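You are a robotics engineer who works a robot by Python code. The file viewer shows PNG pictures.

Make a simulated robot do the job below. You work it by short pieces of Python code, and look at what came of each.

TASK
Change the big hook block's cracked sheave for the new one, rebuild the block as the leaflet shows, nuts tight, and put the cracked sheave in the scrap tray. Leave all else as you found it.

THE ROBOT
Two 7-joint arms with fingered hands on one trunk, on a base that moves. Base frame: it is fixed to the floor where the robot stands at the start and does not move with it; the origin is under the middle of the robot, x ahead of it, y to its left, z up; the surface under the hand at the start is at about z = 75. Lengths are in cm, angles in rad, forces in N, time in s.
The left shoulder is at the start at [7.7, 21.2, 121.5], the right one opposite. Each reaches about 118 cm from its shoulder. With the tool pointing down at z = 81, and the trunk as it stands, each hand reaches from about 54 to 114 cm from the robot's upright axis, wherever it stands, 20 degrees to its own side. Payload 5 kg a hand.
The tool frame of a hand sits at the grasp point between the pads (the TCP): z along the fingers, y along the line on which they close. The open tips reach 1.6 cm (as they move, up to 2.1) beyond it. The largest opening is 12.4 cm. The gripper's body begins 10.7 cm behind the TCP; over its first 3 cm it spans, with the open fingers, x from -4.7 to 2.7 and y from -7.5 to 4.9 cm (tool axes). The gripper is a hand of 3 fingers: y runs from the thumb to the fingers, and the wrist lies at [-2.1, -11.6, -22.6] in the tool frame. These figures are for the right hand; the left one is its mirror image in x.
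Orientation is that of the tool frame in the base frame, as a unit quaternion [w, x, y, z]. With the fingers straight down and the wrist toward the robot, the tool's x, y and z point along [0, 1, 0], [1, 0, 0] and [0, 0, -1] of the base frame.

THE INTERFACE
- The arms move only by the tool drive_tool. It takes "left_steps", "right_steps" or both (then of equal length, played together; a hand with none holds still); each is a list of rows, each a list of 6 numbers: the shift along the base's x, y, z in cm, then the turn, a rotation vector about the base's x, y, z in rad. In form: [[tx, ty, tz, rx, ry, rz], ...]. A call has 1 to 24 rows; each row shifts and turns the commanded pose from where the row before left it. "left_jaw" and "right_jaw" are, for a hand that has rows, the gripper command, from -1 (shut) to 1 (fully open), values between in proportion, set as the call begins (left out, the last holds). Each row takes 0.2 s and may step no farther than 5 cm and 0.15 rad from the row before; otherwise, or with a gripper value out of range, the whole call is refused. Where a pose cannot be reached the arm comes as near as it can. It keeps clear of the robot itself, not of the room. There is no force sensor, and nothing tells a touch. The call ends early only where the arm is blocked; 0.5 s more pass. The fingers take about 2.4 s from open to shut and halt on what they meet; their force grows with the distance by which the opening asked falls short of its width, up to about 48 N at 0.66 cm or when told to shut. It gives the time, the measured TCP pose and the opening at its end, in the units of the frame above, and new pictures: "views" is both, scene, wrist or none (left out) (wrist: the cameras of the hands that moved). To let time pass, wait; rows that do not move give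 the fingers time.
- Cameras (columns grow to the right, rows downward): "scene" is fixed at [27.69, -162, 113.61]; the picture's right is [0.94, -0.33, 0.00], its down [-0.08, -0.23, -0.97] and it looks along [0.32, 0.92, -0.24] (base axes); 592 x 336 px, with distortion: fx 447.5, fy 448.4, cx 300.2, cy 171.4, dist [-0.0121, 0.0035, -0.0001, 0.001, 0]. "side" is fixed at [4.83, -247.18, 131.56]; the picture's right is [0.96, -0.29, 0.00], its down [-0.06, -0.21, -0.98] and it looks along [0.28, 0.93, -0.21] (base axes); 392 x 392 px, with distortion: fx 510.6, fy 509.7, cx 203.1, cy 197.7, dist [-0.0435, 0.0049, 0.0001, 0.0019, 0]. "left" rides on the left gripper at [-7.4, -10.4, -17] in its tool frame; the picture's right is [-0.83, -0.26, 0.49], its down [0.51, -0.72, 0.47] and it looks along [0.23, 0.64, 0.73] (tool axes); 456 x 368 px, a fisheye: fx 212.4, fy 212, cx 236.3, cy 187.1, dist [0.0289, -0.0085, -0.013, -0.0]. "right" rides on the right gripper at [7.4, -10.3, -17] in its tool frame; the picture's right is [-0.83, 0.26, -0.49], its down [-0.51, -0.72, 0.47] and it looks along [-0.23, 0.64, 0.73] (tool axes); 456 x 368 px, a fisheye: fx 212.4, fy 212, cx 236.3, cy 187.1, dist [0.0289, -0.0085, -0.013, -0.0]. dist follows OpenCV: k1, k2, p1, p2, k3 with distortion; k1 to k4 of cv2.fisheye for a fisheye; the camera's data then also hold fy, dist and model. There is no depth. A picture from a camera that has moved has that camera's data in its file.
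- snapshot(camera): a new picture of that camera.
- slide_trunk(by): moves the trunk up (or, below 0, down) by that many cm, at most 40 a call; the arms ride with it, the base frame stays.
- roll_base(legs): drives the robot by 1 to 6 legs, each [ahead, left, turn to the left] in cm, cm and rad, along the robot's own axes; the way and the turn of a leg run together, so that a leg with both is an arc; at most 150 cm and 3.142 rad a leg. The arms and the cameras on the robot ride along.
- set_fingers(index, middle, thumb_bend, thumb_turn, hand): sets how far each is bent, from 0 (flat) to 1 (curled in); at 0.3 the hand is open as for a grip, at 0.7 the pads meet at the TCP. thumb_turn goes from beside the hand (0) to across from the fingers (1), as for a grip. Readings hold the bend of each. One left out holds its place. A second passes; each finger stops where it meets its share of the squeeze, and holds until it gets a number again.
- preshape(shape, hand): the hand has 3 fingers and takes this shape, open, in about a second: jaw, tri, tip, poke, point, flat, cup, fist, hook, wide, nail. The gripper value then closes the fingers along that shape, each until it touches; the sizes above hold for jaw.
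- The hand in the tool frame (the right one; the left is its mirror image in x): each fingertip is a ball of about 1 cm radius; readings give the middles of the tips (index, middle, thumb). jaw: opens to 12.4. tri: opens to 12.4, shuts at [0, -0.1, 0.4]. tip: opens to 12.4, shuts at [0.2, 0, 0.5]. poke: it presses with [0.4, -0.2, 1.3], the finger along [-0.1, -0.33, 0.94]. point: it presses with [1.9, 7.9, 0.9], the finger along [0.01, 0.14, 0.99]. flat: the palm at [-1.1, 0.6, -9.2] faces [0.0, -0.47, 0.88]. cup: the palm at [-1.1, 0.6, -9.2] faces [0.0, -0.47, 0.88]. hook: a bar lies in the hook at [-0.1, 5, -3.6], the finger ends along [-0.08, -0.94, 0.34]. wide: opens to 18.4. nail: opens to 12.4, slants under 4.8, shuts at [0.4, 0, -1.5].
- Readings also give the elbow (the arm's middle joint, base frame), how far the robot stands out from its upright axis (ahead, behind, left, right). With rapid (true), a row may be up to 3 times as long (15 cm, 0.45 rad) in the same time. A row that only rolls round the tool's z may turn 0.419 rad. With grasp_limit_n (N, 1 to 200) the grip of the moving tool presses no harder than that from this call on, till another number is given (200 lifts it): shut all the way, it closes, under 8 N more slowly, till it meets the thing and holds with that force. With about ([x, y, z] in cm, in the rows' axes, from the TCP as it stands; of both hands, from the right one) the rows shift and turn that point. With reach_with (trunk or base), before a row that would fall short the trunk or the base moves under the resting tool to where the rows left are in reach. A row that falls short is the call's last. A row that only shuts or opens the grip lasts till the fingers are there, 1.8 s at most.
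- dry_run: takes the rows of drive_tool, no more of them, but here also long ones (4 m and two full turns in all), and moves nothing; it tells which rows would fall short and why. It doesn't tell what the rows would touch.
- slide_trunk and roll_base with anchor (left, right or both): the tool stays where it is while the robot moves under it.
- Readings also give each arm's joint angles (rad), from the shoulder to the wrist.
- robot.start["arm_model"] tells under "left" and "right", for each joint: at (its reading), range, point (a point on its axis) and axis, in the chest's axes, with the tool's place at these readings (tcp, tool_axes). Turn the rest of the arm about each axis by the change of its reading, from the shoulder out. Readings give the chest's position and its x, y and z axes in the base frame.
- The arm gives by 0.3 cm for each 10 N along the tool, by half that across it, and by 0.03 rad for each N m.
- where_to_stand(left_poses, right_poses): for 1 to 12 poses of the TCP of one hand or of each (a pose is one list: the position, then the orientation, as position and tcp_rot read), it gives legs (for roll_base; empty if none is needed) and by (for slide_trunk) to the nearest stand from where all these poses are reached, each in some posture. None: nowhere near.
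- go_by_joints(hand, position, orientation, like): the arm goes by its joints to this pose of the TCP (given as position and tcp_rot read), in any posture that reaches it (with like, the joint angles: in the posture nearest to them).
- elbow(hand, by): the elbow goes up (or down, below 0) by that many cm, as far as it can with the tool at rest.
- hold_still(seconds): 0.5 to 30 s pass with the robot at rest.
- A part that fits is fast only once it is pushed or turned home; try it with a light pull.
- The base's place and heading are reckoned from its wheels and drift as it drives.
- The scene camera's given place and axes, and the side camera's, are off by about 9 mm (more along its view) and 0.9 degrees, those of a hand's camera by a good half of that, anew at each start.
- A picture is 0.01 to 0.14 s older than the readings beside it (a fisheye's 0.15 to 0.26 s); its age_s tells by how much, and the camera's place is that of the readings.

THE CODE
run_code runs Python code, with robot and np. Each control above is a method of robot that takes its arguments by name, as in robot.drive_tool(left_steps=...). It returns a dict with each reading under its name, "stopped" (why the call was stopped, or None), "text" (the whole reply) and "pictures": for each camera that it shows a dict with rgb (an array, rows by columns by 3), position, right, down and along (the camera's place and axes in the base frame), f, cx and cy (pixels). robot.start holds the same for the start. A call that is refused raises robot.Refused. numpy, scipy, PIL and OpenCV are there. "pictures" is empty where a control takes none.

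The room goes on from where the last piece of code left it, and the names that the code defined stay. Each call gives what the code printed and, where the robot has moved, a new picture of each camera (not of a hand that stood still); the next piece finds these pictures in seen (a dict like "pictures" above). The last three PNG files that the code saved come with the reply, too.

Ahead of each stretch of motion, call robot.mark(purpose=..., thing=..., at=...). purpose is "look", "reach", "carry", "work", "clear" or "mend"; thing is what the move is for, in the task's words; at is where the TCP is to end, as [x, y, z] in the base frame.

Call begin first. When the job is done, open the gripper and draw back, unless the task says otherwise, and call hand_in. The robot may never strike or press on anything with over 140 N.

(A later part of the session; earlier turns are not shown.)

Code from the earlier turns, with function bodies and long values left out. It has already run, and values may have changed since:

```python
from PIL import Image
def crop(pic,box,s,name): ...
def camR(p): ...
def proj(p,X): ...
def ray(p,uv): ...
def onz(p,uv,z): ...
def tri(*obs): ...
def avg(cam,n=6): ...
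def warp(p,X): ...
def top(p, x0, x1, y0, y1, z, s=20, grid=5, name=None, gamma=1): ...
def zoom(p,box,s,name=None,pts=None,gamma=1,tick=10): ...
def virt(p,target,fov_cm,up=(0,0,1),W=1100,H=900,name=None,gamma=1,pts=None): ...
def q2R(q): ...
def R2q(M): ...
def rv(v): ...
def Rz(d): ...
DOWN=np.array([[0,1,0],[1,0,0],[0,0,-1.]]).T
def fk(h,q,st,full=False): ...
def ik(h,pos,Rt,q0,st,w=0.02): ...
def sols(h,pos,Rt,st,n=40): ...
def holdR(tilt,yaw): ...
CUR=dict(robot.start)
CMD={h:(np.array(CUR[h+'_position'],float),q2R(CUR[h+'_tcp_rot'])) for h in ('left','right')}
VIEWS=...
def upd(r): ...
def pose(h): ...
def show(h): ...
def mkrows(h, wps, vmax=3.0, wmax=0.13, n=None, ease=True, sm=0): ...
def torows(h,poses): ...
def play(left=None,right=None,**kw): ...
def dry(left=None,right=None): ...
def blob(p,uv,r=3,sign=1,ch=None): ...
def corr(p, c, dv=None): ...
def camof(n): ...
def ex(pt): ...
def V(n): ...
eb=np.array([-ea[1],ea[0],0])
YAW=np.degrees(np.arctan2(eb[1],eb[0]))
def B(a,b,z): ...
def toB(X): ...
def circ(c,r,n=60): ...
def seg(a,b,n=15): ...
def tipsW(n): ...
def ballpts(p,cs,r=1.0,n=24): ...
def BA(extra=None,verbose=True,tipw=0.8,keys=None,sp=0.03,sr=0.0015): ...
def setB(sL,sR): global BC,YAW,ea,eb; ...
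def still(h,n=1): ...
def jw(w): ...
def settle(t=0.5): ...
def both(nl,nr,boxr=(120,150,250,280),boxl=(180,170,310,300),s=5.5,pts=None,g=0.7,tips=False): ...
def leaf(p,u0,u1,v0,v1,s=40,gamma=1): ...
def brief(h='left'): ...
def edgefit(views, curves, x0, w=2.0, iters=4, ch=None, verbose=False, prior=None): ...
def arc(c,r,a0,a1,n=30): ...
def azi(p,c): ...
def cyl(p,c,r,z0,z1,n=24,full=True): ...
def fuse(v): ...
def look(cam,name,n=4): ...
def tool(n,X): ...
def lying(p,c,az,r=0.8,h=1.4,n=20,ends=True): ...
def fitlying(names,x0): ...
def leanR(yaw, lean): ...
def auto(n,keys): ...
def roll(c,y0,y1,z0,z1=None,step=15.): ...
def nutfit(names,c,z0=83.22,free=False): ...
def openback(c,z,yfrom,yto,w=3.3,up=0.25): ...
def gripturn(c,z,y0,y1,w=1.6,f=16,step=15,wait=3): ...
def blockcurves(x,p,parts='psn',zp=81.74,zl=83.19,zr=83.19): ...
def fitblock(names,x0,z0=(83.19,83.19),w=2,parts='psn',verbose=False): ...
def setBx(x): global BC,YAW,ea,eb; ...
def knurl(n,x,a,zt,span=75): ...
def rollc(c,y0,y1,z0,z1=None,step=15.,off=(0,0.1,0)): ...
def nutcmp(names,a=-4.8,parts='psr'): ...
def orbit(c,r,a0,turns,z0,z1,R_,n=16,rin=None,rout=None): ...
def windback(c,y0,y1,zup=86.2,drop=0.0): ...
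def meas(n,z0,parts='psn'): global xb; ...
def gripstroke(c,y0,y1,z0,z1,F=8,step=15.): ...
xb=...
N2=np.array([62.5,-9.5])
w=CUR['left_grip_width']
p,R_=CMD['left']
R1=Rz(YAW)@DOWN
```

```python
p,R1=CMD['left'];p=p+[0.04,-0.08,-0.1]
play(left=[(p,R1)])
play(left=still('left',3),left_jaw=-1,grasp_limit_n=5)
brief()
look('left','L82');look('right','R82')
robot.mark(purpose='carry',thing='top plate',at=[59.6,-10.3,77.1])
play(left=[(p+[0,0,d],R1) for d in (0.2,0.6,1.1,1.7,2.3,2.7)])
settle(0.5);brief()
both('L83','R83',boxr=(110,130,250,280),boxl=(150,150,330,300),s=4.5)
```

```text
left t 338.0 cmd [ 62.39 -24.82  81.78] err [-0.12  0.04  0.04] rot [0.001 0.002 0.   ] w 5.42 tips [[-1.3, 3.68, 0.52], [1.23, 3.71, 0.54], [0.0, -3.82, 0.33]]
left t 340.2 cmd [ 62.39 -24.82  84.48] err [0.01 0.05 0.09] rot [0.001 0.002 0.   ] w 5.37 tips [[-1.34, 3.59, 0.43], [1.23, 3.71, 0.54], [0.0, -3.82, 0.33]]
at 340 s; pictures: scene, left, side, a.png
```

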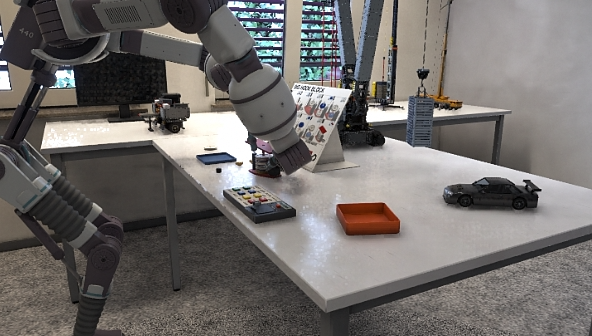

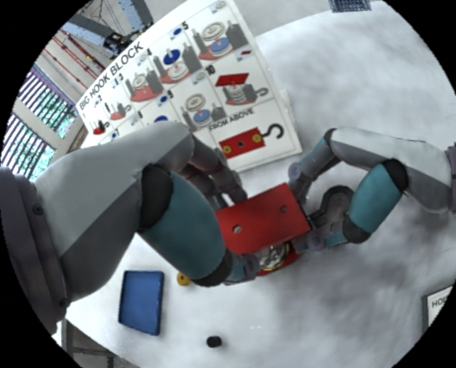

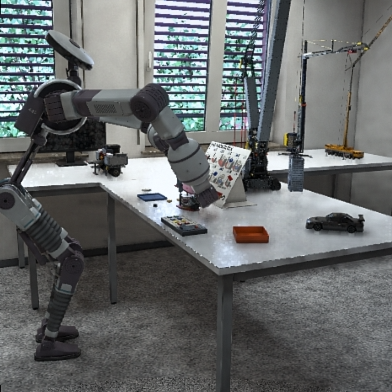

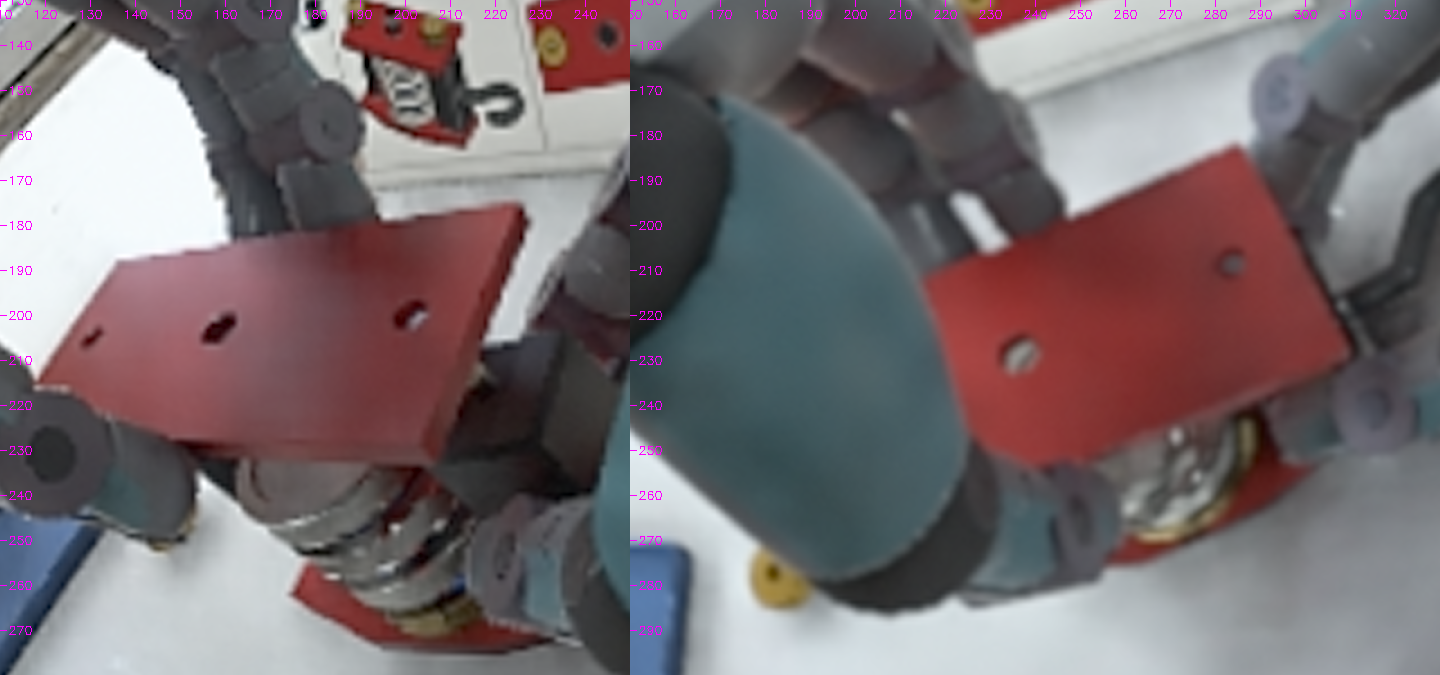

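```python
def platepose(q):
    return np.array(q[:3]),Rz(np.degrees(q[3]))@rv([q[4],q[5],0])   # local: x=b, y=-a
def PW(q,a,b,z=0):
    o,M=platepose(q);return o+M@np.array([b,-a,z])
HOLES=[(-4.8,0.29),(-0.1,0.40),(4.8,0.29)]
def platecurves(q,p,holes=True):
    W=lambda a,b,z=0:PW(q,a,b,z)
    out=[seg(W(-5.9,2.85),W(5.9,2.85),30),seg(W(-5.9,-2.85),W(5.9,-2.85),30),seg(W(6.2,-2.6),W(6.2,2.6),14),seg(W(-6.2,-2.6),W(-6.2,2.6),14)]
    t=np.linspace(0,2*np.pi,14)
    if holes:
        for a,r in HOLES: out.append(np.array([W(a+r*np.cos(u),r*np.sin(u)) for u in t]))
    return out
def platefit(names,q0,w=2.5,verbose=True):
    q=edgefit([V(n) for n in names],platecurves,q0,w=w,iters=6,verbose=verbose)
    print('plate',q[:3].round(2),'yaw %.2f'%np.degrees(q[3]),'tilt',np.degrees(q[4:]).round(1),'holes',[PW(q,a,0).round(2) for a,r in HOLES]);return q
def ov(n,box,s,curves,g=0.7): return zoom(V(n),box,s,gamma=g,pts=np.vstack(curves))
def side(ims,name='a.png'):
    h=max(i.shape[0] for i in ims);Image.fromarray(np.hstack([np.pad(i,((0,h-i.shape[0]),(0,0),(0,0))) for i in ims])).save(name)
q0=platefit(['L82','R82'],[xb[0],xb[1],81.75,xb[2],0,0])
r=V('R83');l=V('L83')
for a,b in(((226,175.5),(285.5,182)),((205.5,229),(310,229)),((201,200),(284,208.5)),((158.5,202.5),(236.5,228.5))): print(tri((r,np.array(a)),(l,np.array(b))))
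q=platefit(['L83','R83'],[xb[0],xb[1],84.2,xb[2],0.06,0],w=4)
side([ov('R83',(110,160,240,250),5.5,platecurves(q,None)),ov('L83',(200,170,320,270),5.5,platecurves(q,None))])
```

```text
med res 0.23 n 173
plate [ 62.32 -24.95  81.8 ] yaw 26.66 tilt [ 0.1 -0.9] holes [array([ 60.17, -20.66,  81.81]), array([ 62.28, -24.86,  81.8 ]), array([ 64.48, -29.24,  81.8 ])]
(array([ 67.64, -29.29,  83.26]), [[-0.1, 0.4], [-0.0, -0.3]])
(array([ 62.48, -31.85,  83.27]), [[-0.5, 1.5], [-0.2, -1.2]])
(array([ 64.44, -29.41,  83.71]), [[-0.1, 0.3], [-0.0, -0.3]])
(array([ 62.29, -25.04,  84.67]), [[-0.1, 0.3], [-0.0, -0.3]])
med res 0.27 n 177
plate [ 62.37 -25.13  84.57] yaw 25.98 tilt [10.  1.] holes [array([ 60.3 , -20.88,  85.4 ]), array([ 62.32, -25.04,  84.59]), array([ 64.43, -29.38,  83.74])]
at 340 s; pictures: a.png
```

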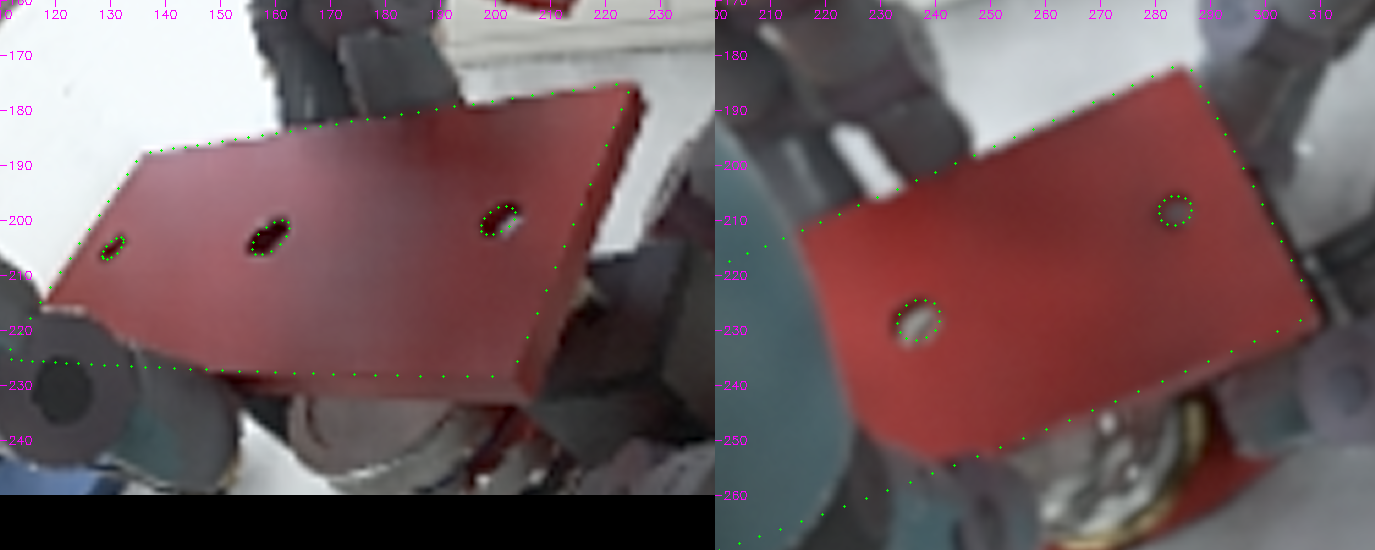

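```python
p,R1=CMD['left']
Rl=rv(-np.radians(10)*eb)@R1
M=np.array([59.6,-10.27]);dy=-72.5-26.3
Rf=Rz(dy)@Rl
seq=mkrows('left',[(p+[0,0,0.9],rv(-np.radians(5)*eb)@R1),(p+[0,0,2.0],Rl)],n=3,ease=False)
save=CMD['left'];CMD['left']=seq[-1]
seq+=mkrows('left',[(np.r_[p[:2]+[-0.8,6],86.8],Rz(dy*0.3)@Rl),(np.r_[M+[0.2,-1],86],Rz(dy*0.7)@Rl),(np.r_[M,80.5],Rf),(np.r_[M,79],Rf)],vmax=3,wmax=0.14,sm=1)
CMD['left']=save
dry(left=seq);print(len(seq))
play(left=seq)
settle(0.5);brief()
both('L84','R84',boxr=(90,170,250,300),boxl=(150,130,340,320),s=4.2)
q=platefit(['L84'],[M[0],M[1],79,np.radians(-72.5),0,0],w=4)
```

```text
every row is in reach
left fingertips at the last pose, as now bent (base frame): [[59.4, -14.1, 78.7], [61.8, -13.5, 78.3], [58.4, -6.7, 78.7]]
18
left t 344.7 cmd [ 59.6  -10.27  79.  ] err [-0.1  -0.15  0.04] rot [-0.005 -0.005 -0.005] w 5.36 tips [[-1.34, 3.59, 0.43], [1.23, 3.71, 0.54], [0.0, -3.82, 0.33]]
med res 0.17 n 75
plate [ 59.18 -10.29  78.93] yaw -73.24 tilt [ 1.3 -4.5] holes [array([63.77, -8.91, 79.04]), array([ 59.27, -10.26,  78.93]), array([ 54.58, -11.68,  78.83])]
at 345 s; pictures: scene, left, side, a.png
```

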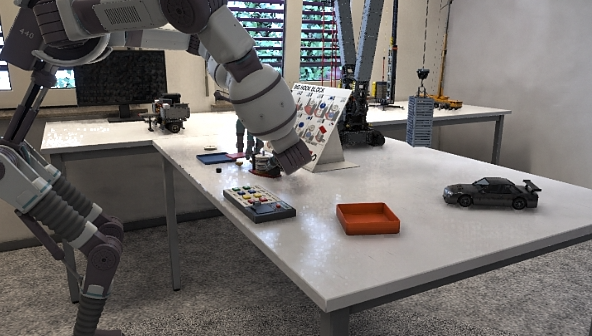

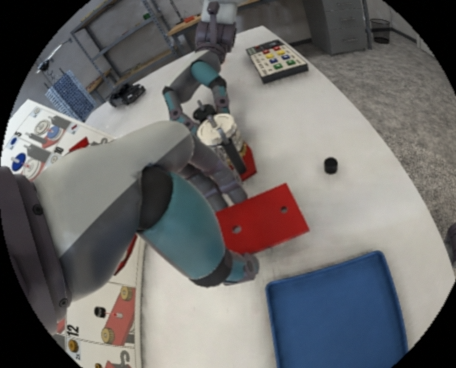

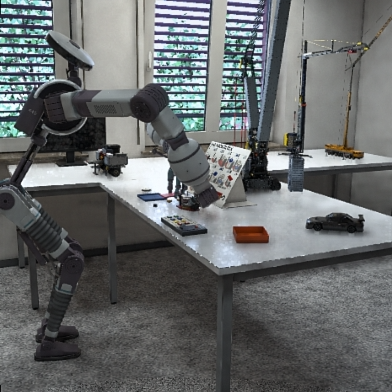

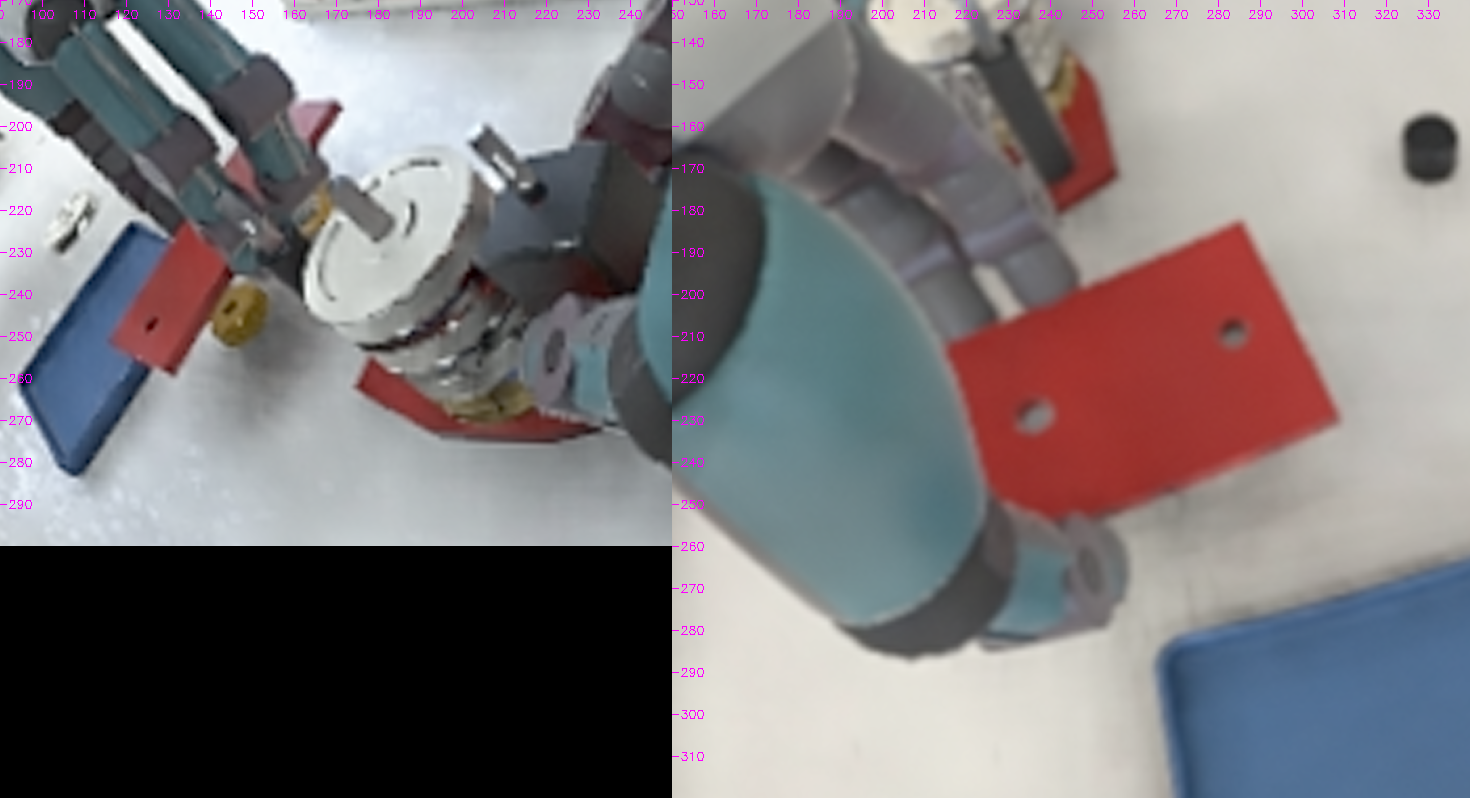

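```python
l=V('L84');r=V('R84')
print('tray corner',onz(l,np.array([266,284]),76.3),onz(l,np.array([381,253]),76.3),onz(r,np.array([108,282]),75.5))
q=platefit(['L84','R84'],[59.3,-10.3,79,np.radians(-72.5),0,0],w=3)
pts=np.vstack(platecurves(q,None)+cyl(r,[56.97,-11.1],1.28,75.45,76.37)+cyl(r,[62.2,-9.45],1.28,75.45,76.37))
side([zoom(r,(110,185,190,265),9,gamma=0.7,pts=pts),zoom(r,(150,185,240,280),8,gamma=0.7)])
zoom(l,(185,95,265,185),9,'b.png',gamma=0.7)
```

```text
tray corner [57.12120359 -5.25643533 76.3       ] [45.71339946 -6.64635158 76.3       ] [45.64221805 -6.79063528 75.5       ]
med res 0.30 n 157
plate [ 59.24 -10.46  78.9 ] yaw -73.82 tilt [-0.4  1.2] holes [array([63.85, -9.12, 78.86]), array([ 59.34, -10.43,  78.9 ]), array([ 54.63, -11.8 ,  78.93])]
at 345 s; pictures: a.png, b.png
```

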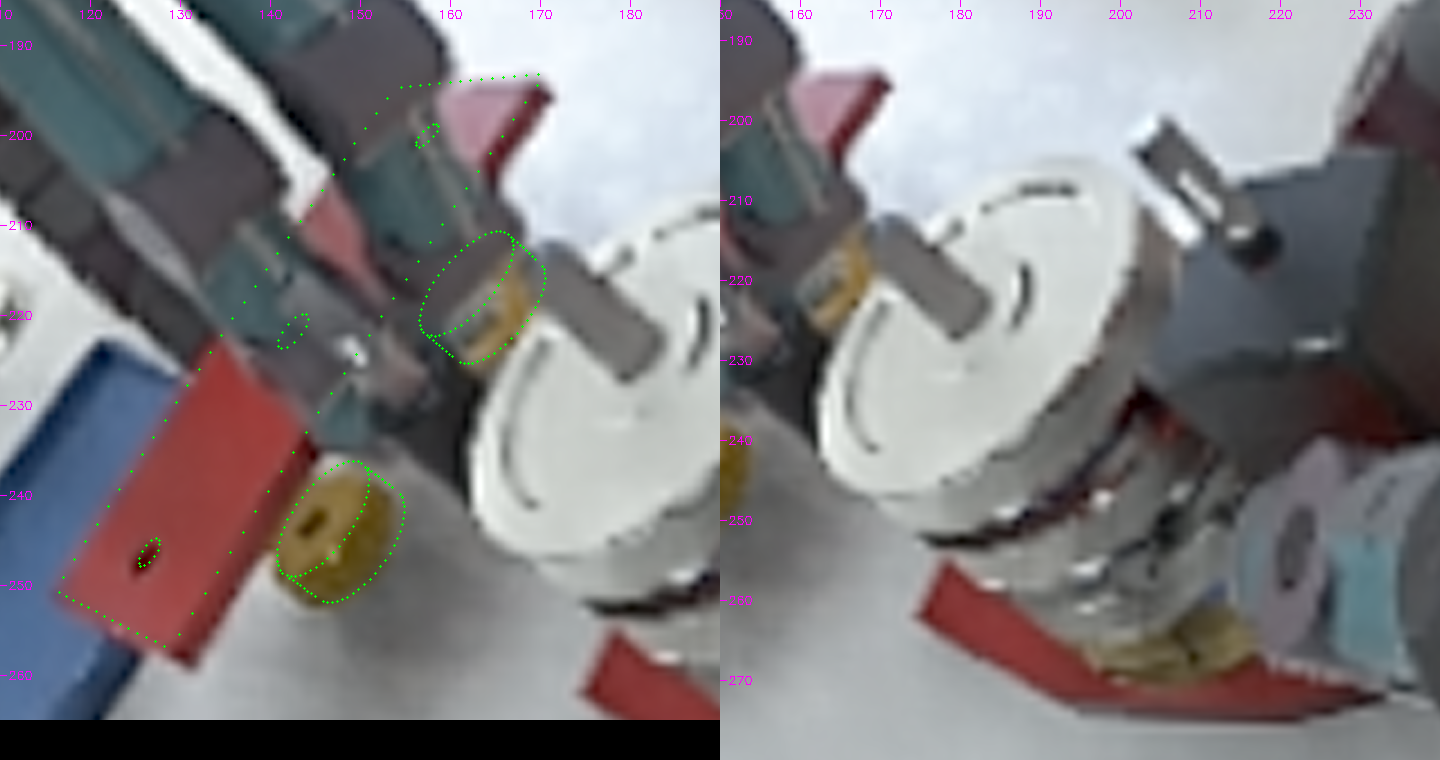

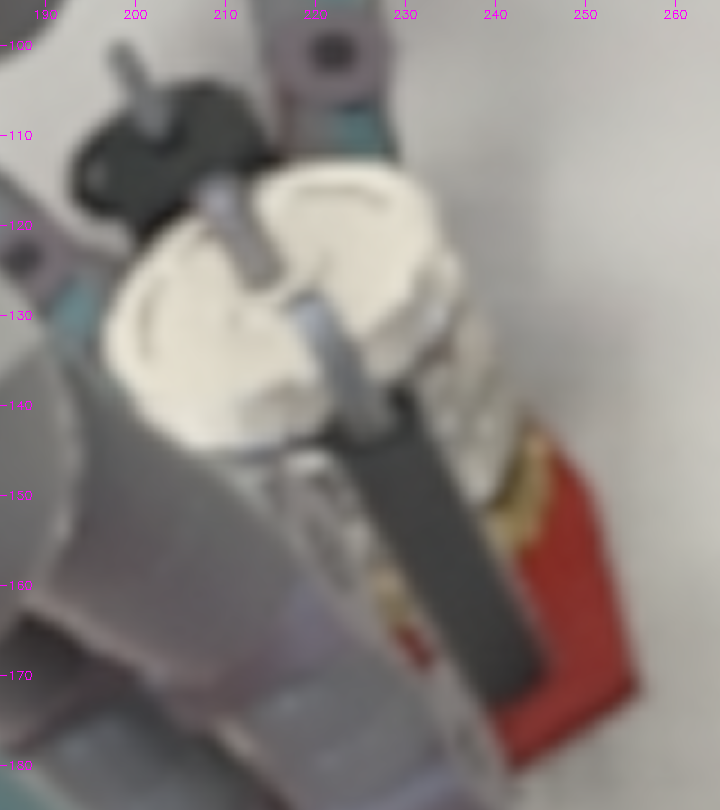

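```python
Rf=CMD['left'][1];PM=np.array([60.2,-10.02])
play(left=[(np.r_[PM-[0.3,0.1],78.4],Rf),(np.r_[PM,77.6],Rf),(np.r_[PM,77.15],Rf),(np.r_[PM,76.92],Rf),(np.r_[PM,76.9],Rf)])
brief()
robot.mark(purpose='clear',thing='top plate',at=[PM[0],PM[1],82])
play(left=still('left',3),left_jaw=jw(6.7))
play(left=[(np.r_[PM,77.6],Rf),(np.r_[PM,79.3],Rf),(np.r_[PM,82],Rf)])
settle(0.5);brief()
both('L85','R85',boxr=(90,170,250,300),boxl=(150,130,340,320),s=4.2)
qP=platefit(['L85','R85'],[59.85,-10.2,76.8,np.radians(-73.8),0,0],w=3)
```

```text
left t 345.8 cmd [ 60.2  -10.02  76.9 ] err [ 0.12 -0.16 -0.02] rot [-0.007 -0.003 -0.002] w 5.36 tips [[-1.18, 3.53, 0.58], [1.23, 3.71, 0.54], [-0.03, -3.9, 0.35]]
left t 348.9 cmd [ 60.2  -10.02  82.  ] err [-0.03 -0.06  0.1 ] rot [-0.005 -0.005 -0.005] w 6.72 tips [[-1.17, 4.31, 0.52], [1.29, 4.3, 0.54], [0.03, -4.48, 0.41]]
med res 0.20 n 173
plate [ 59.94 -10.13  77.02] yaw -73.38 tilt [-0.1  0.4] holes [array([64.54, -8.76, 77.01]), array([ 60.04, -10.1 ,  77.02]), array([ 55.34, -11.5 ,  77.03])]
at 349 s; pictures: scene, left, side, a.png
```

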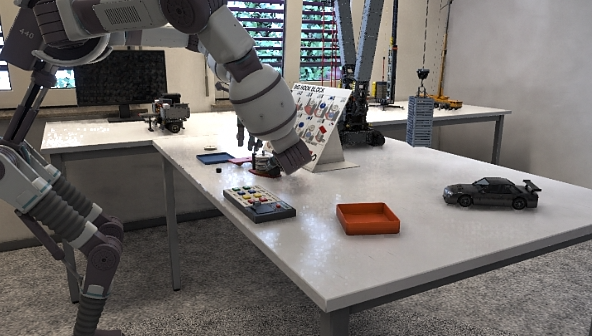

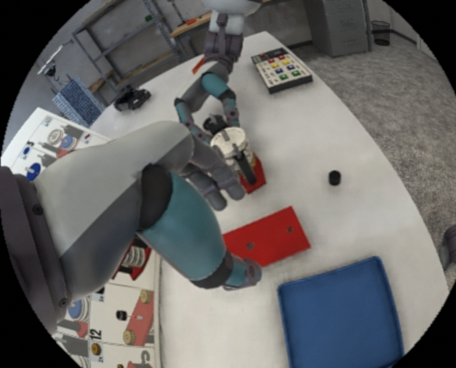

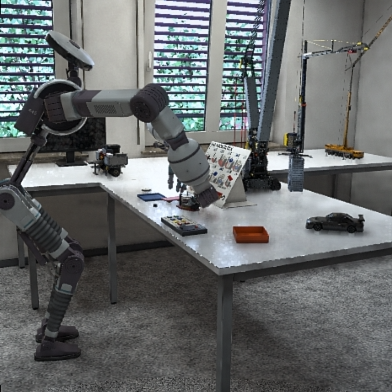

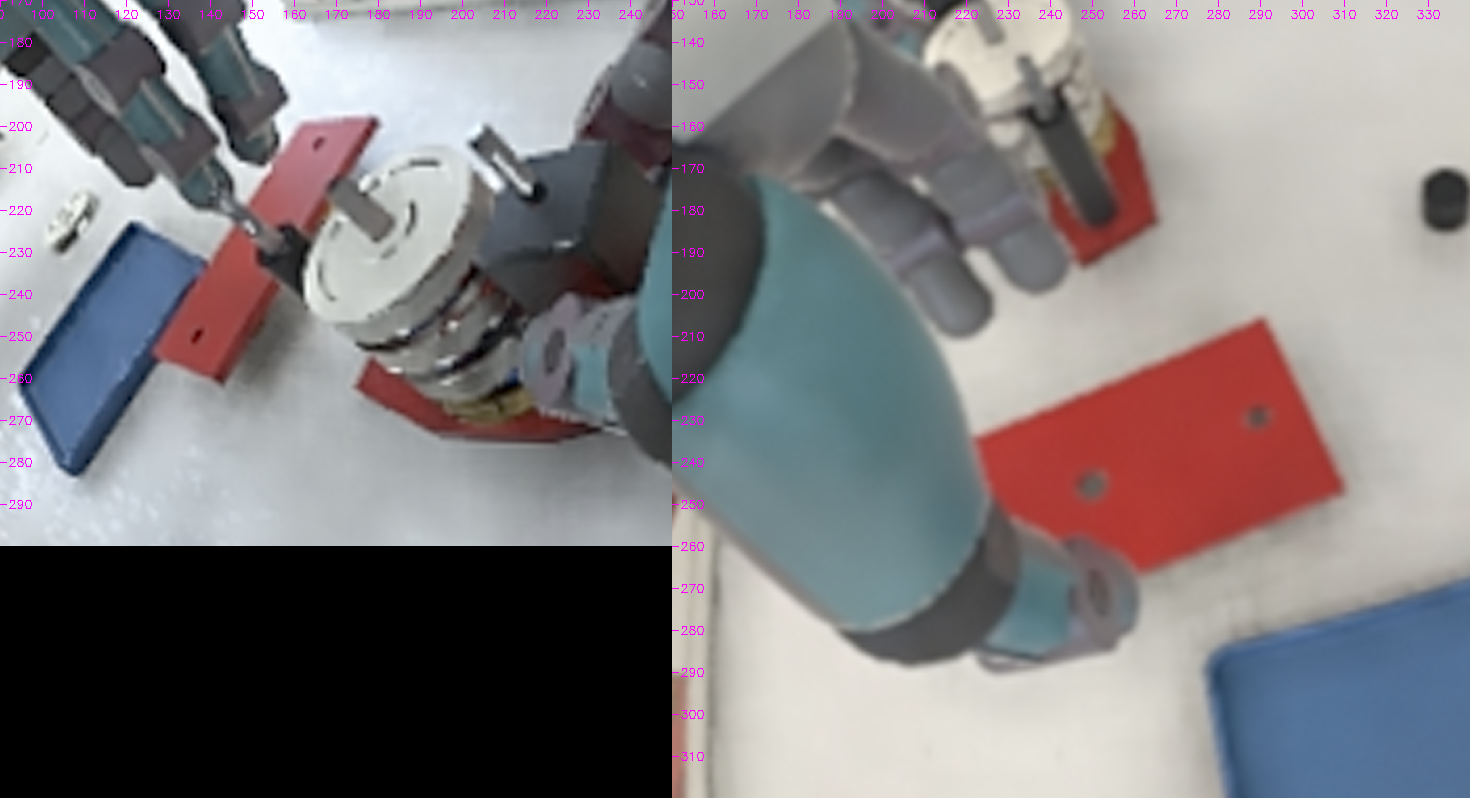

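```python
AX=B(-0.1,0,0)[:2];R1=Rz(YAW)@DOWN
robot.mark(purpose='reach',thing='top sheave',at=[AX[0],AX[1],81.1])
seq=mkrows('left',[(np.r_[PM+[0.3,-2],86],Rz(-45)@rv([0,0,0])@DOWN),(np.r_[AX+[-0.3,3],87.3],Rz(5)@DOWN),(np.r_[AX,86],R1)],vmax=3,wmax=0.14,sm=1)
play(left=seq,left_jaw=jw(6.6))
settle(0.5);brief()
both('L86','R86',boxr=(135,185,245,285),boxl=(195,185,315,295),s=6.5)
def discfit(names,q0,w=2.5,axle=True):
    def cv(q,p):
        out=[arc(q[:3],q[3],0,360,48)]
        return out
    q=edgefit([V(n) for n in names],cv,q0,w=w,iters=6,verbose=True);print('disc',q.round(2));return q
qd=discfit(['L86','R86','L85','L84'],[AX[0],AX[1],81.2,2.5])
def pinfit(names,c,z0,z1,r=0.3):
    q=edgefit([V(n) for n in names],lambda q,p:cyl(p,q,q[3],z0,q[2],n=8),[c[0],c[1],z1,r],w=2,iters=5,verbose=True);print('pin',q.round(2));return q
qa=pinfit(['L86','R86','L85','L84'],AX,81.2,82.85)
PILE=np.array([53.3,-25.8]);CRK=np.array([52.5,-34.5])
dry(left=[(np.r_[PILE,86],R1),(np.r_[PILE,76.7],R1),(np.r_[CRK,86],R1),(np.r_[CRK,76.7],R1)])
```

```text
left t 352.7 cmd [ 62.31 -24.77  86.  ] err [ 0.1   0.02 -0.16] rot [ 0.     0.    -0.002] w 6.68 tips [[-1.17, 4.31, 0.52], [1.29, 4.3, 0.54], [0.03, -4.33, 0.46]]
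med res 0.34 n 167
disc [ 62.21 -24.83  81.1    2.72]
med res 0.26 n 124
pin [ 62.21 -24.69  82.85   0.37]
every row is in reach
left fingertips at the last pose, as now bent (base frame): [[56.9, -33.6, 76.2], [55.7, -31.4, 76.2], [48.6, -36.5, 76.3]]
at 353 s; pictures: scene, left, side, a.png
```

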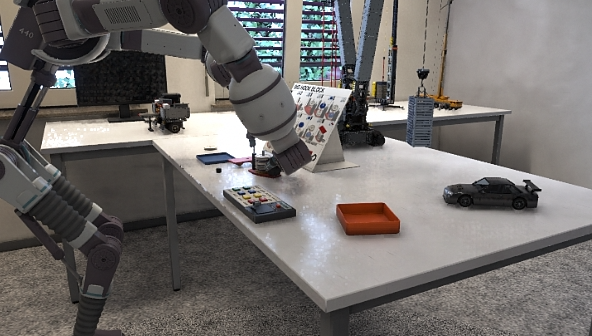

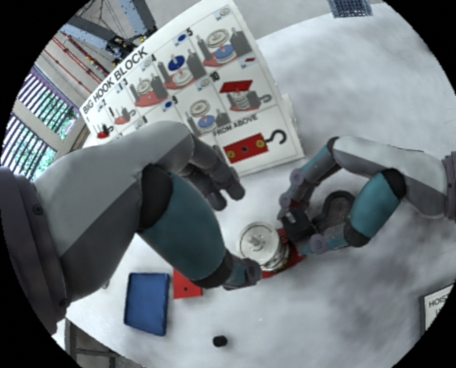

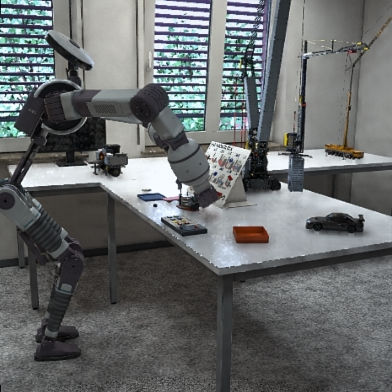

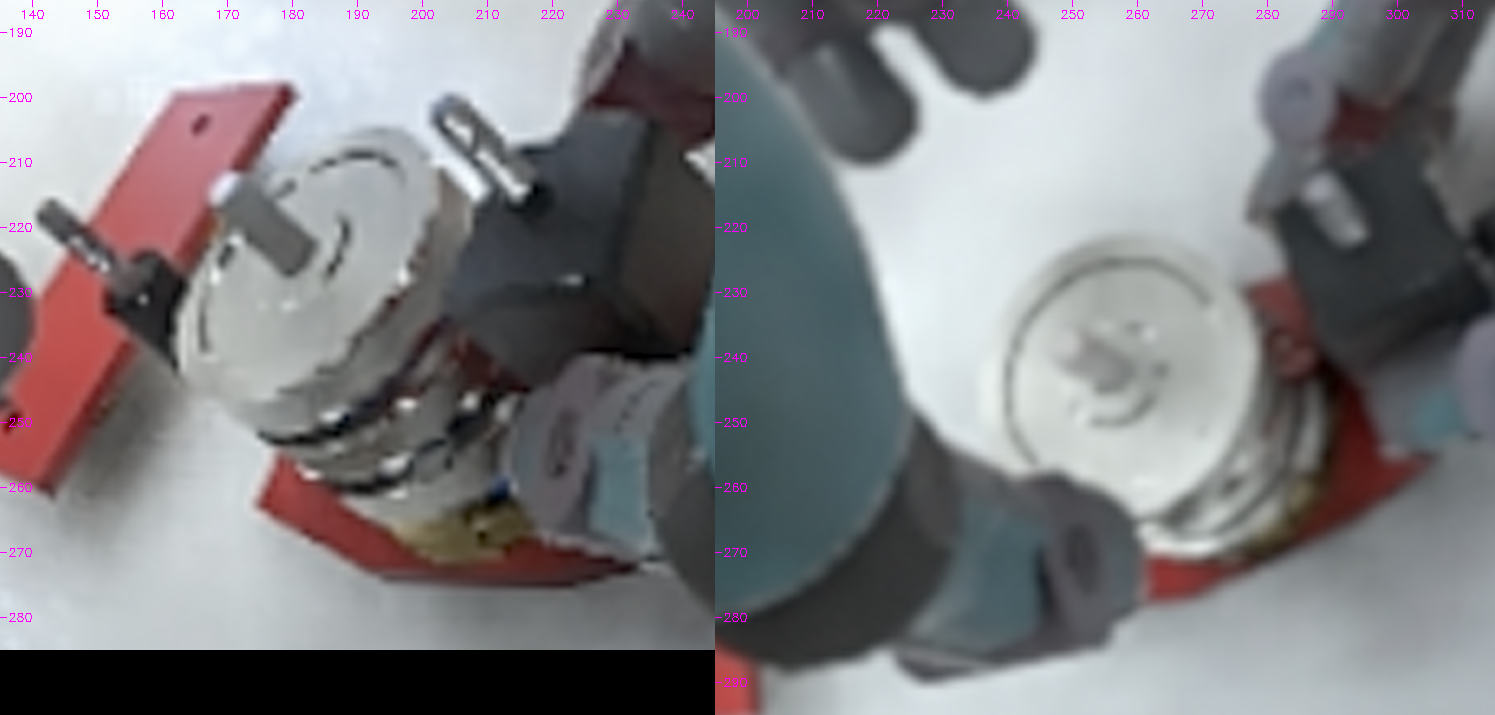

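```python
r=V('R86');l=V('L86')
c=np.array([62.23,-24.76])
im=virt(r,np.r_[c,79],9,W=900,H=1000,gamma=0.8,pts=np.vstack([arc(np.r_[c,81.15],2.7,0,360,60)]+[arc(np.r_[c,z],2.7,azi(r,np.r_[c,z])-85,azi(r,np.r_[c,z])+85,9) for z in (80.15,79.7,78.65,78.15,77.1,76.65,75.6)]))
im2=virt(l,np.r_[c,80],8,W=700,H=1000,gamma=0.9,pts=arc(np.r_[c,81.15],2.7,0,360,60))
side([im,im2])
```

```text
at 353 s; pictures: a.png
```

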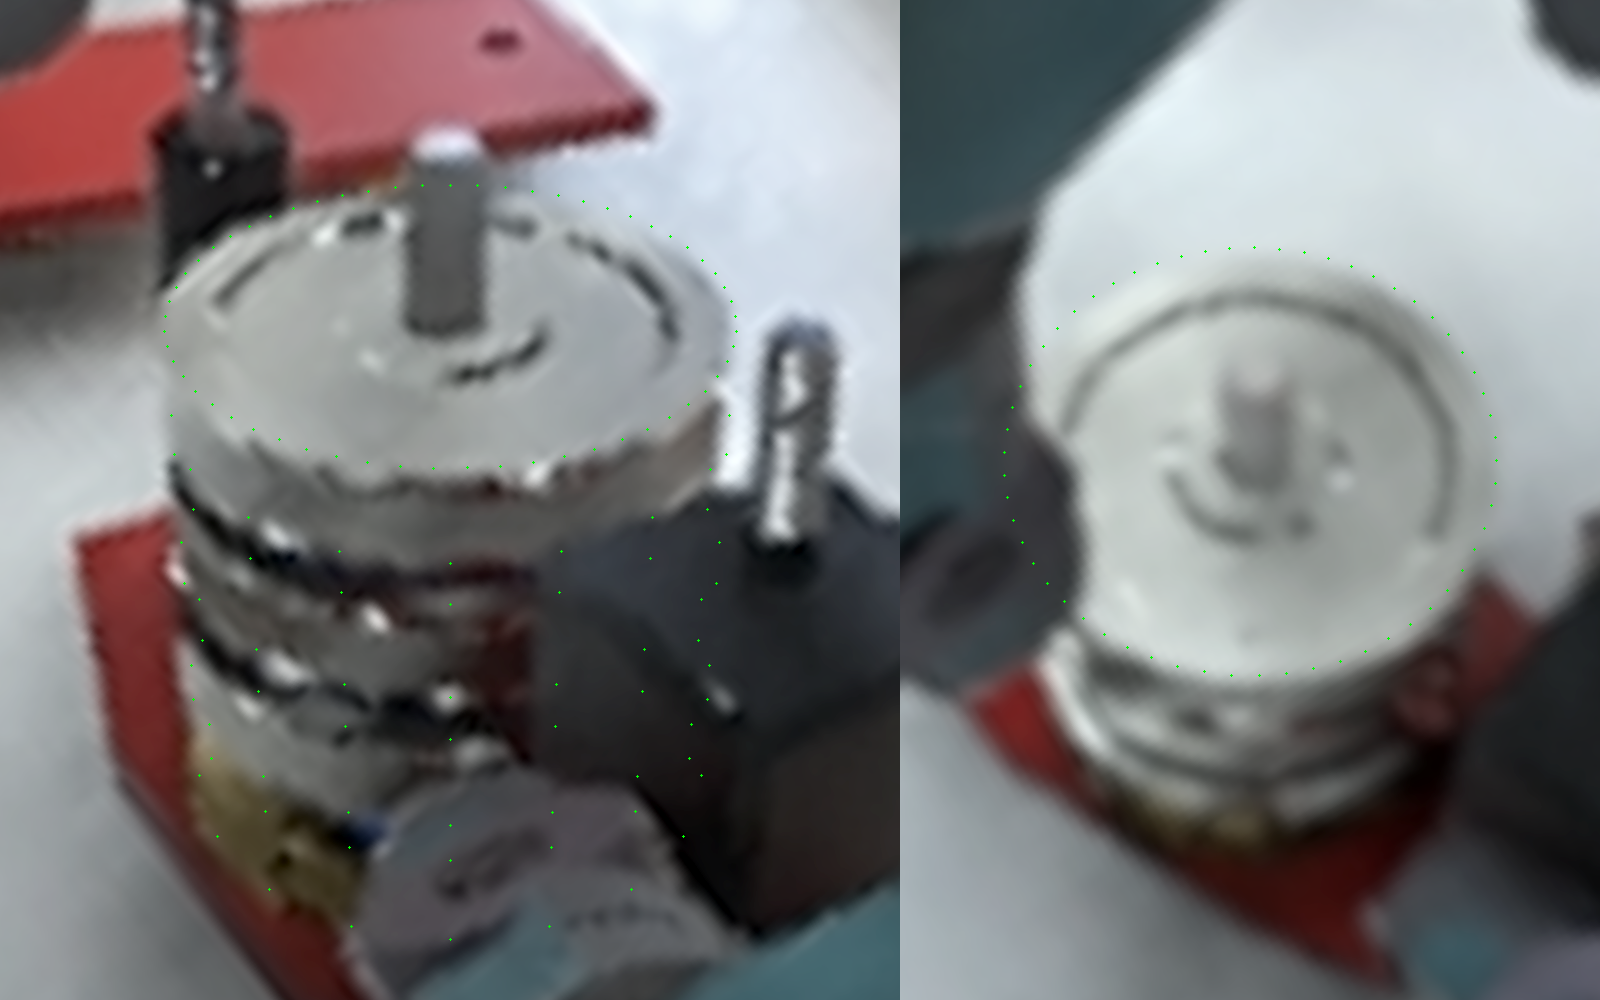

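```python
AX=np.array([62.23,-24.77]);R1=Rz(YAW)@DOWN
def at(c,z,R_,off=(0,0.06,0)): return (np.r_[c[:2],z]-R_@np.array(off),R_)
play(left=mkrows('left',[at(AX-[0.05,0],81.08,R1)],n=5))
play(left=still('left',3),left_jaw=-1,grasp_limit_n=4)
brief();look('left','L87');look('right','R87');print([toB(t) for t in tipsW('L87')])
robot.mark(purpose='carry',thing='top sheave',at=[PILE[0],PILE[1],76.7])
p=CMD['left'][0]
play(left=[(p+[0,0,d],R1) for d in (0.25,0.7,1.3,2.0,2.7,3.3,3.6)])
settle(0.5);brief()
both('L88','R88',boxr=(115,165,245,285),boxl=(185,170,315,295),s=5.5)
```

```text
left t 355.8 cmd [ 62.13 -24.8   81.08] err [0.23 0.06 0.  ] rot [ 0.     0.    -0.002] w 4.6 tips [[-1.29, 3.11, 0.5], [1.32, 3.26, 0.42], [-0.02, -3.5, 0.27]]
[array([ 1.23,  3.09, 80.57]), array([-1.38,  3.25, 80.65]), array([-6.000e-02, -3.520e+00,  8.081e+01])]
left t 358.1 cmd [ 62.13 -24.8   84.68] err [ 0.04 -0.01  0.06] rot [ 0.     0.    -0.002] w 4.58 tips [[-1.29, 3.11, 0.5], [1.32, 3.13, 0.48], [-0.02, -3.5, 0.27]]
at 358 s; pictures: scene, left, side, a.png
```

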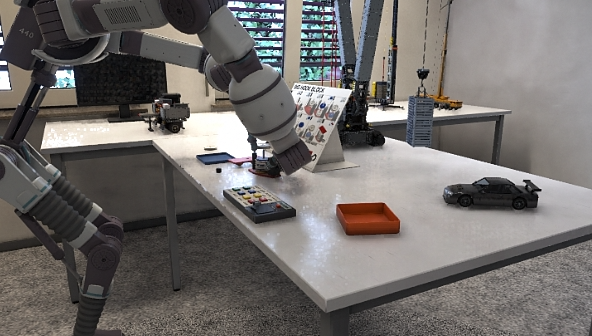

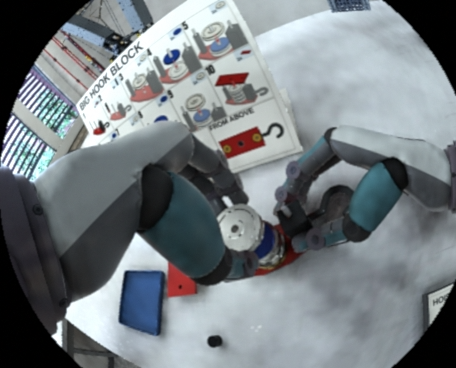

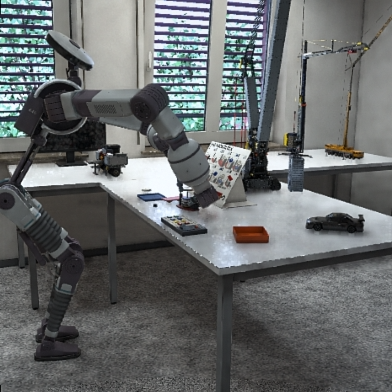

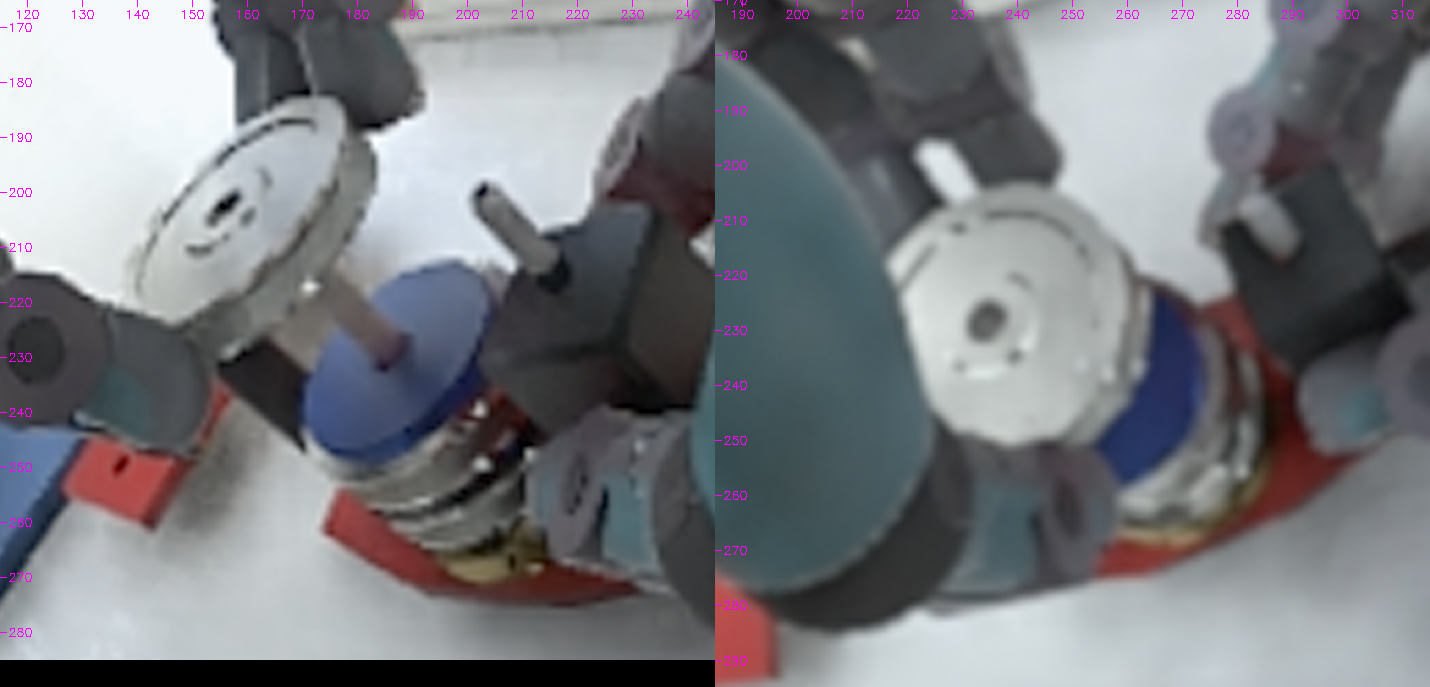

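```python
def ring(q,r,dz=0,a0=0,a1=360,n=48):
    M=rv([q[3],q[4],0]);t=np.radians(np.linspace(a0,a1,n))
    return np.array(q[:3])+np.stack([r*np.cos(t),r*np.sin(t),0*t+dz],1)@M.T
def sheavecurves(q,p,hole=True,r=2.66):
    a=azi(p,np.array(q[:3]));out=[ring(q,r,0,a+80,a+280,30),ring(q,r,0,a-80,a+80,20),ring(q,r,-1.0,a-70,a+70,20)]
    if hole: out.append(ring(q,0.41,0,n=16))
    return out
def sheavefit(names,q0,w=2.5,hole=True,tiltw=3):
    q=edgefit([V(n) for n in names],lambda q,p:sheavecurves(q,p,hole),list(q0)+[0,0][:5-len(q0)],w=w,iters=6,verbose=True,prior=lambda q:[q[3]*tiltw,q[4]*tiltw])
    print('sheave',q[:3].round(2),'tilt',np.degrees(q[3:]).round(1),'in tool',tool(names[0],q[:3]));return q
q=sheavefit(['L88','R88'],[62.2,-24.8,84.6])
r=V('R88');l=V('L88')
print(tri((r,np.array([155.7,202.3])),(l,np.array([234.3,228.2]))))
qs=edgefit([r,l],lambda q,p:[arc(q[:3],q[3],0,360,48)],[62.2,-24.8,80.1,2.3],w=3,iters=6,verbose=True);print(qs)
side([ov('R88',(125,170,215,260),8,sheavecurves(q,r)+[arc(qs[:3],qs[3],0,360,48)]),ov('L88',(200,190,290,280),8,sheavecurves(q,l)+[arc(qs[:3],qs[3],0,360,48)])])
```

```text
med res 0.24 n 128
sheave [ 62.11 -24.91  84.78] tilt [0.9 1.2] in tool [-0.01 -0.06 -0.09]
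(array([ 62.11, -24.92,  84.81]), [[0.0, -0.1], [0.0, 0.1]])
med res 0.20 n 68
[ 62.11802134 -25.21186548  80.4796068    2.22671059]
at 358 s; pictures: a.png
```

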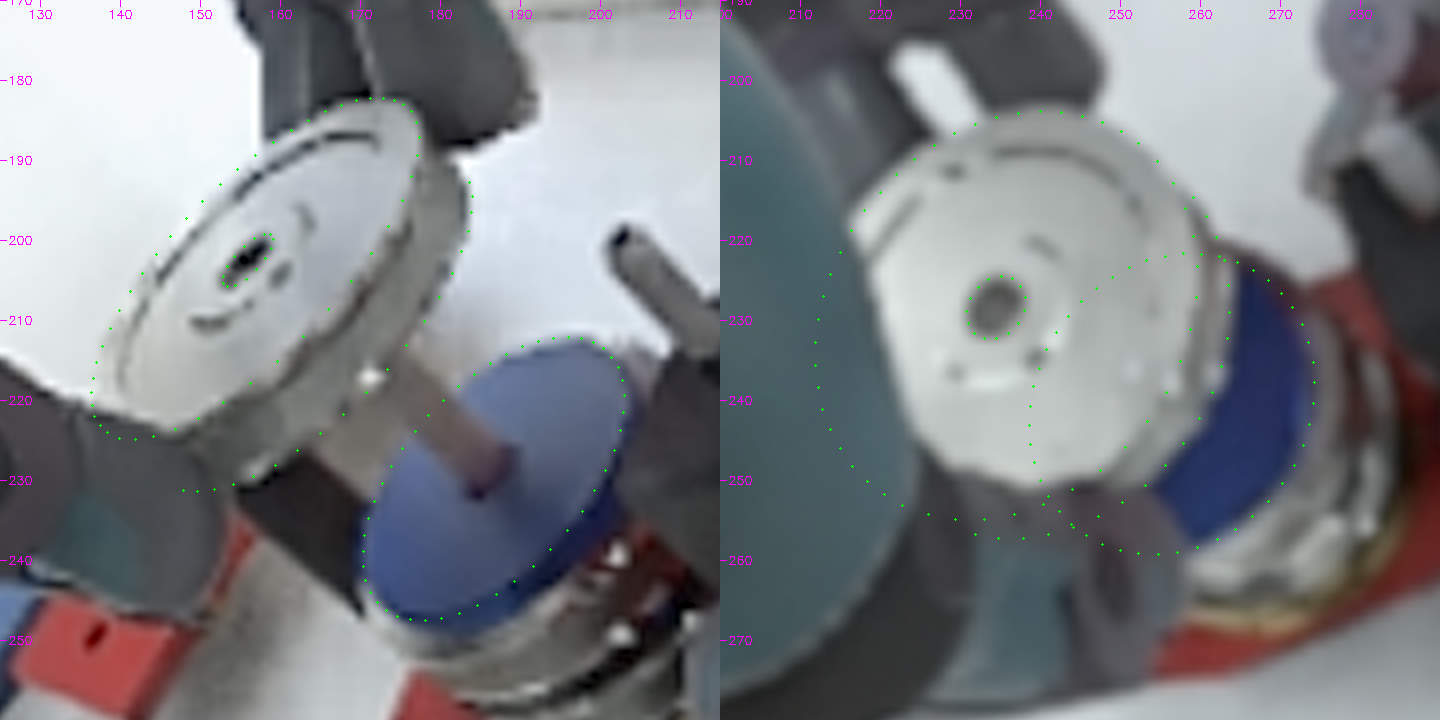

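```python
p=CMD['left'][0]
seq=mkrows('left',[(p+[-1.5,-0.4,0.7],R1),(np.r_[PILE+[1.5,0],84.6],R1),(np.r_[PILE,81],R1),(np.r_[PILE,77.6],R1)],vmax=2.5,sm=1)+[(np.r_[PILE,76.95],R1),(np.r_[PILE,76.72],R1)]
play(left=seq);brief()
robot.mark(purpose='clear',thing='top sheave',at=[PILE[0],PILE[1],80])
play(left=still('left',3),left_jaw=jw(6.4))
robot.mark(purpose='reach',thing='third sheave with its spacer',at=[AX[0],AX[1],79.55])
play(left=mkrows('left',[(np.r_[PILE,80],R1),(np.r_[PILE+[0.6,0.2],85],R1),(np.r_[AX-[1.5,0.5],86],R1),at(AX,84.6,R1)],vmax=3,sm=1))
settle(0.5);brief()
both('L89','R89',boxr=(115,185,245,345),boxl=(185,185,315,345),s=5)
qa=pinfit(['L89','R89'],AX,80.1,82.85,0.35)
qs=edgefit([V('R89'),V('L89')],lambda q,p:[arc(q[:3],2.27,0,360,48)],[62.2,-24.8,80.1],w=3,iters=6,verbose=True);print(qs)
```

```text
left t 360.6 cmd [ 53.3  -25.8   76.72] err [0.11 0.12 0.1 ] rot [ 0.     0.    -0.002] w 4.58 tips [[-1.29, 3.11, 0.5], [1.32, 3.13, 0.48], [-0.02, -3.5, 0.27]]
left t 364.7 cmd [ 62.18 -24.8   84.6 ] err [ 0.04 -0.11 -0.25] rot [ 0.     0.    -0.002] w 6.4 tips [[-1.34, 4.1, 0.46], [1.16, 4.18, 0.44], [0.07, -4.31, 0.41]]
med res 0.41 n 69
pin [ 62.2  -25.16  82.98   0.35]
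med res 0.25 n 73
[ 62.1374676  -25.19672435  80.24338032]
at 365 s; pictures: scene, left, side, a.png
```

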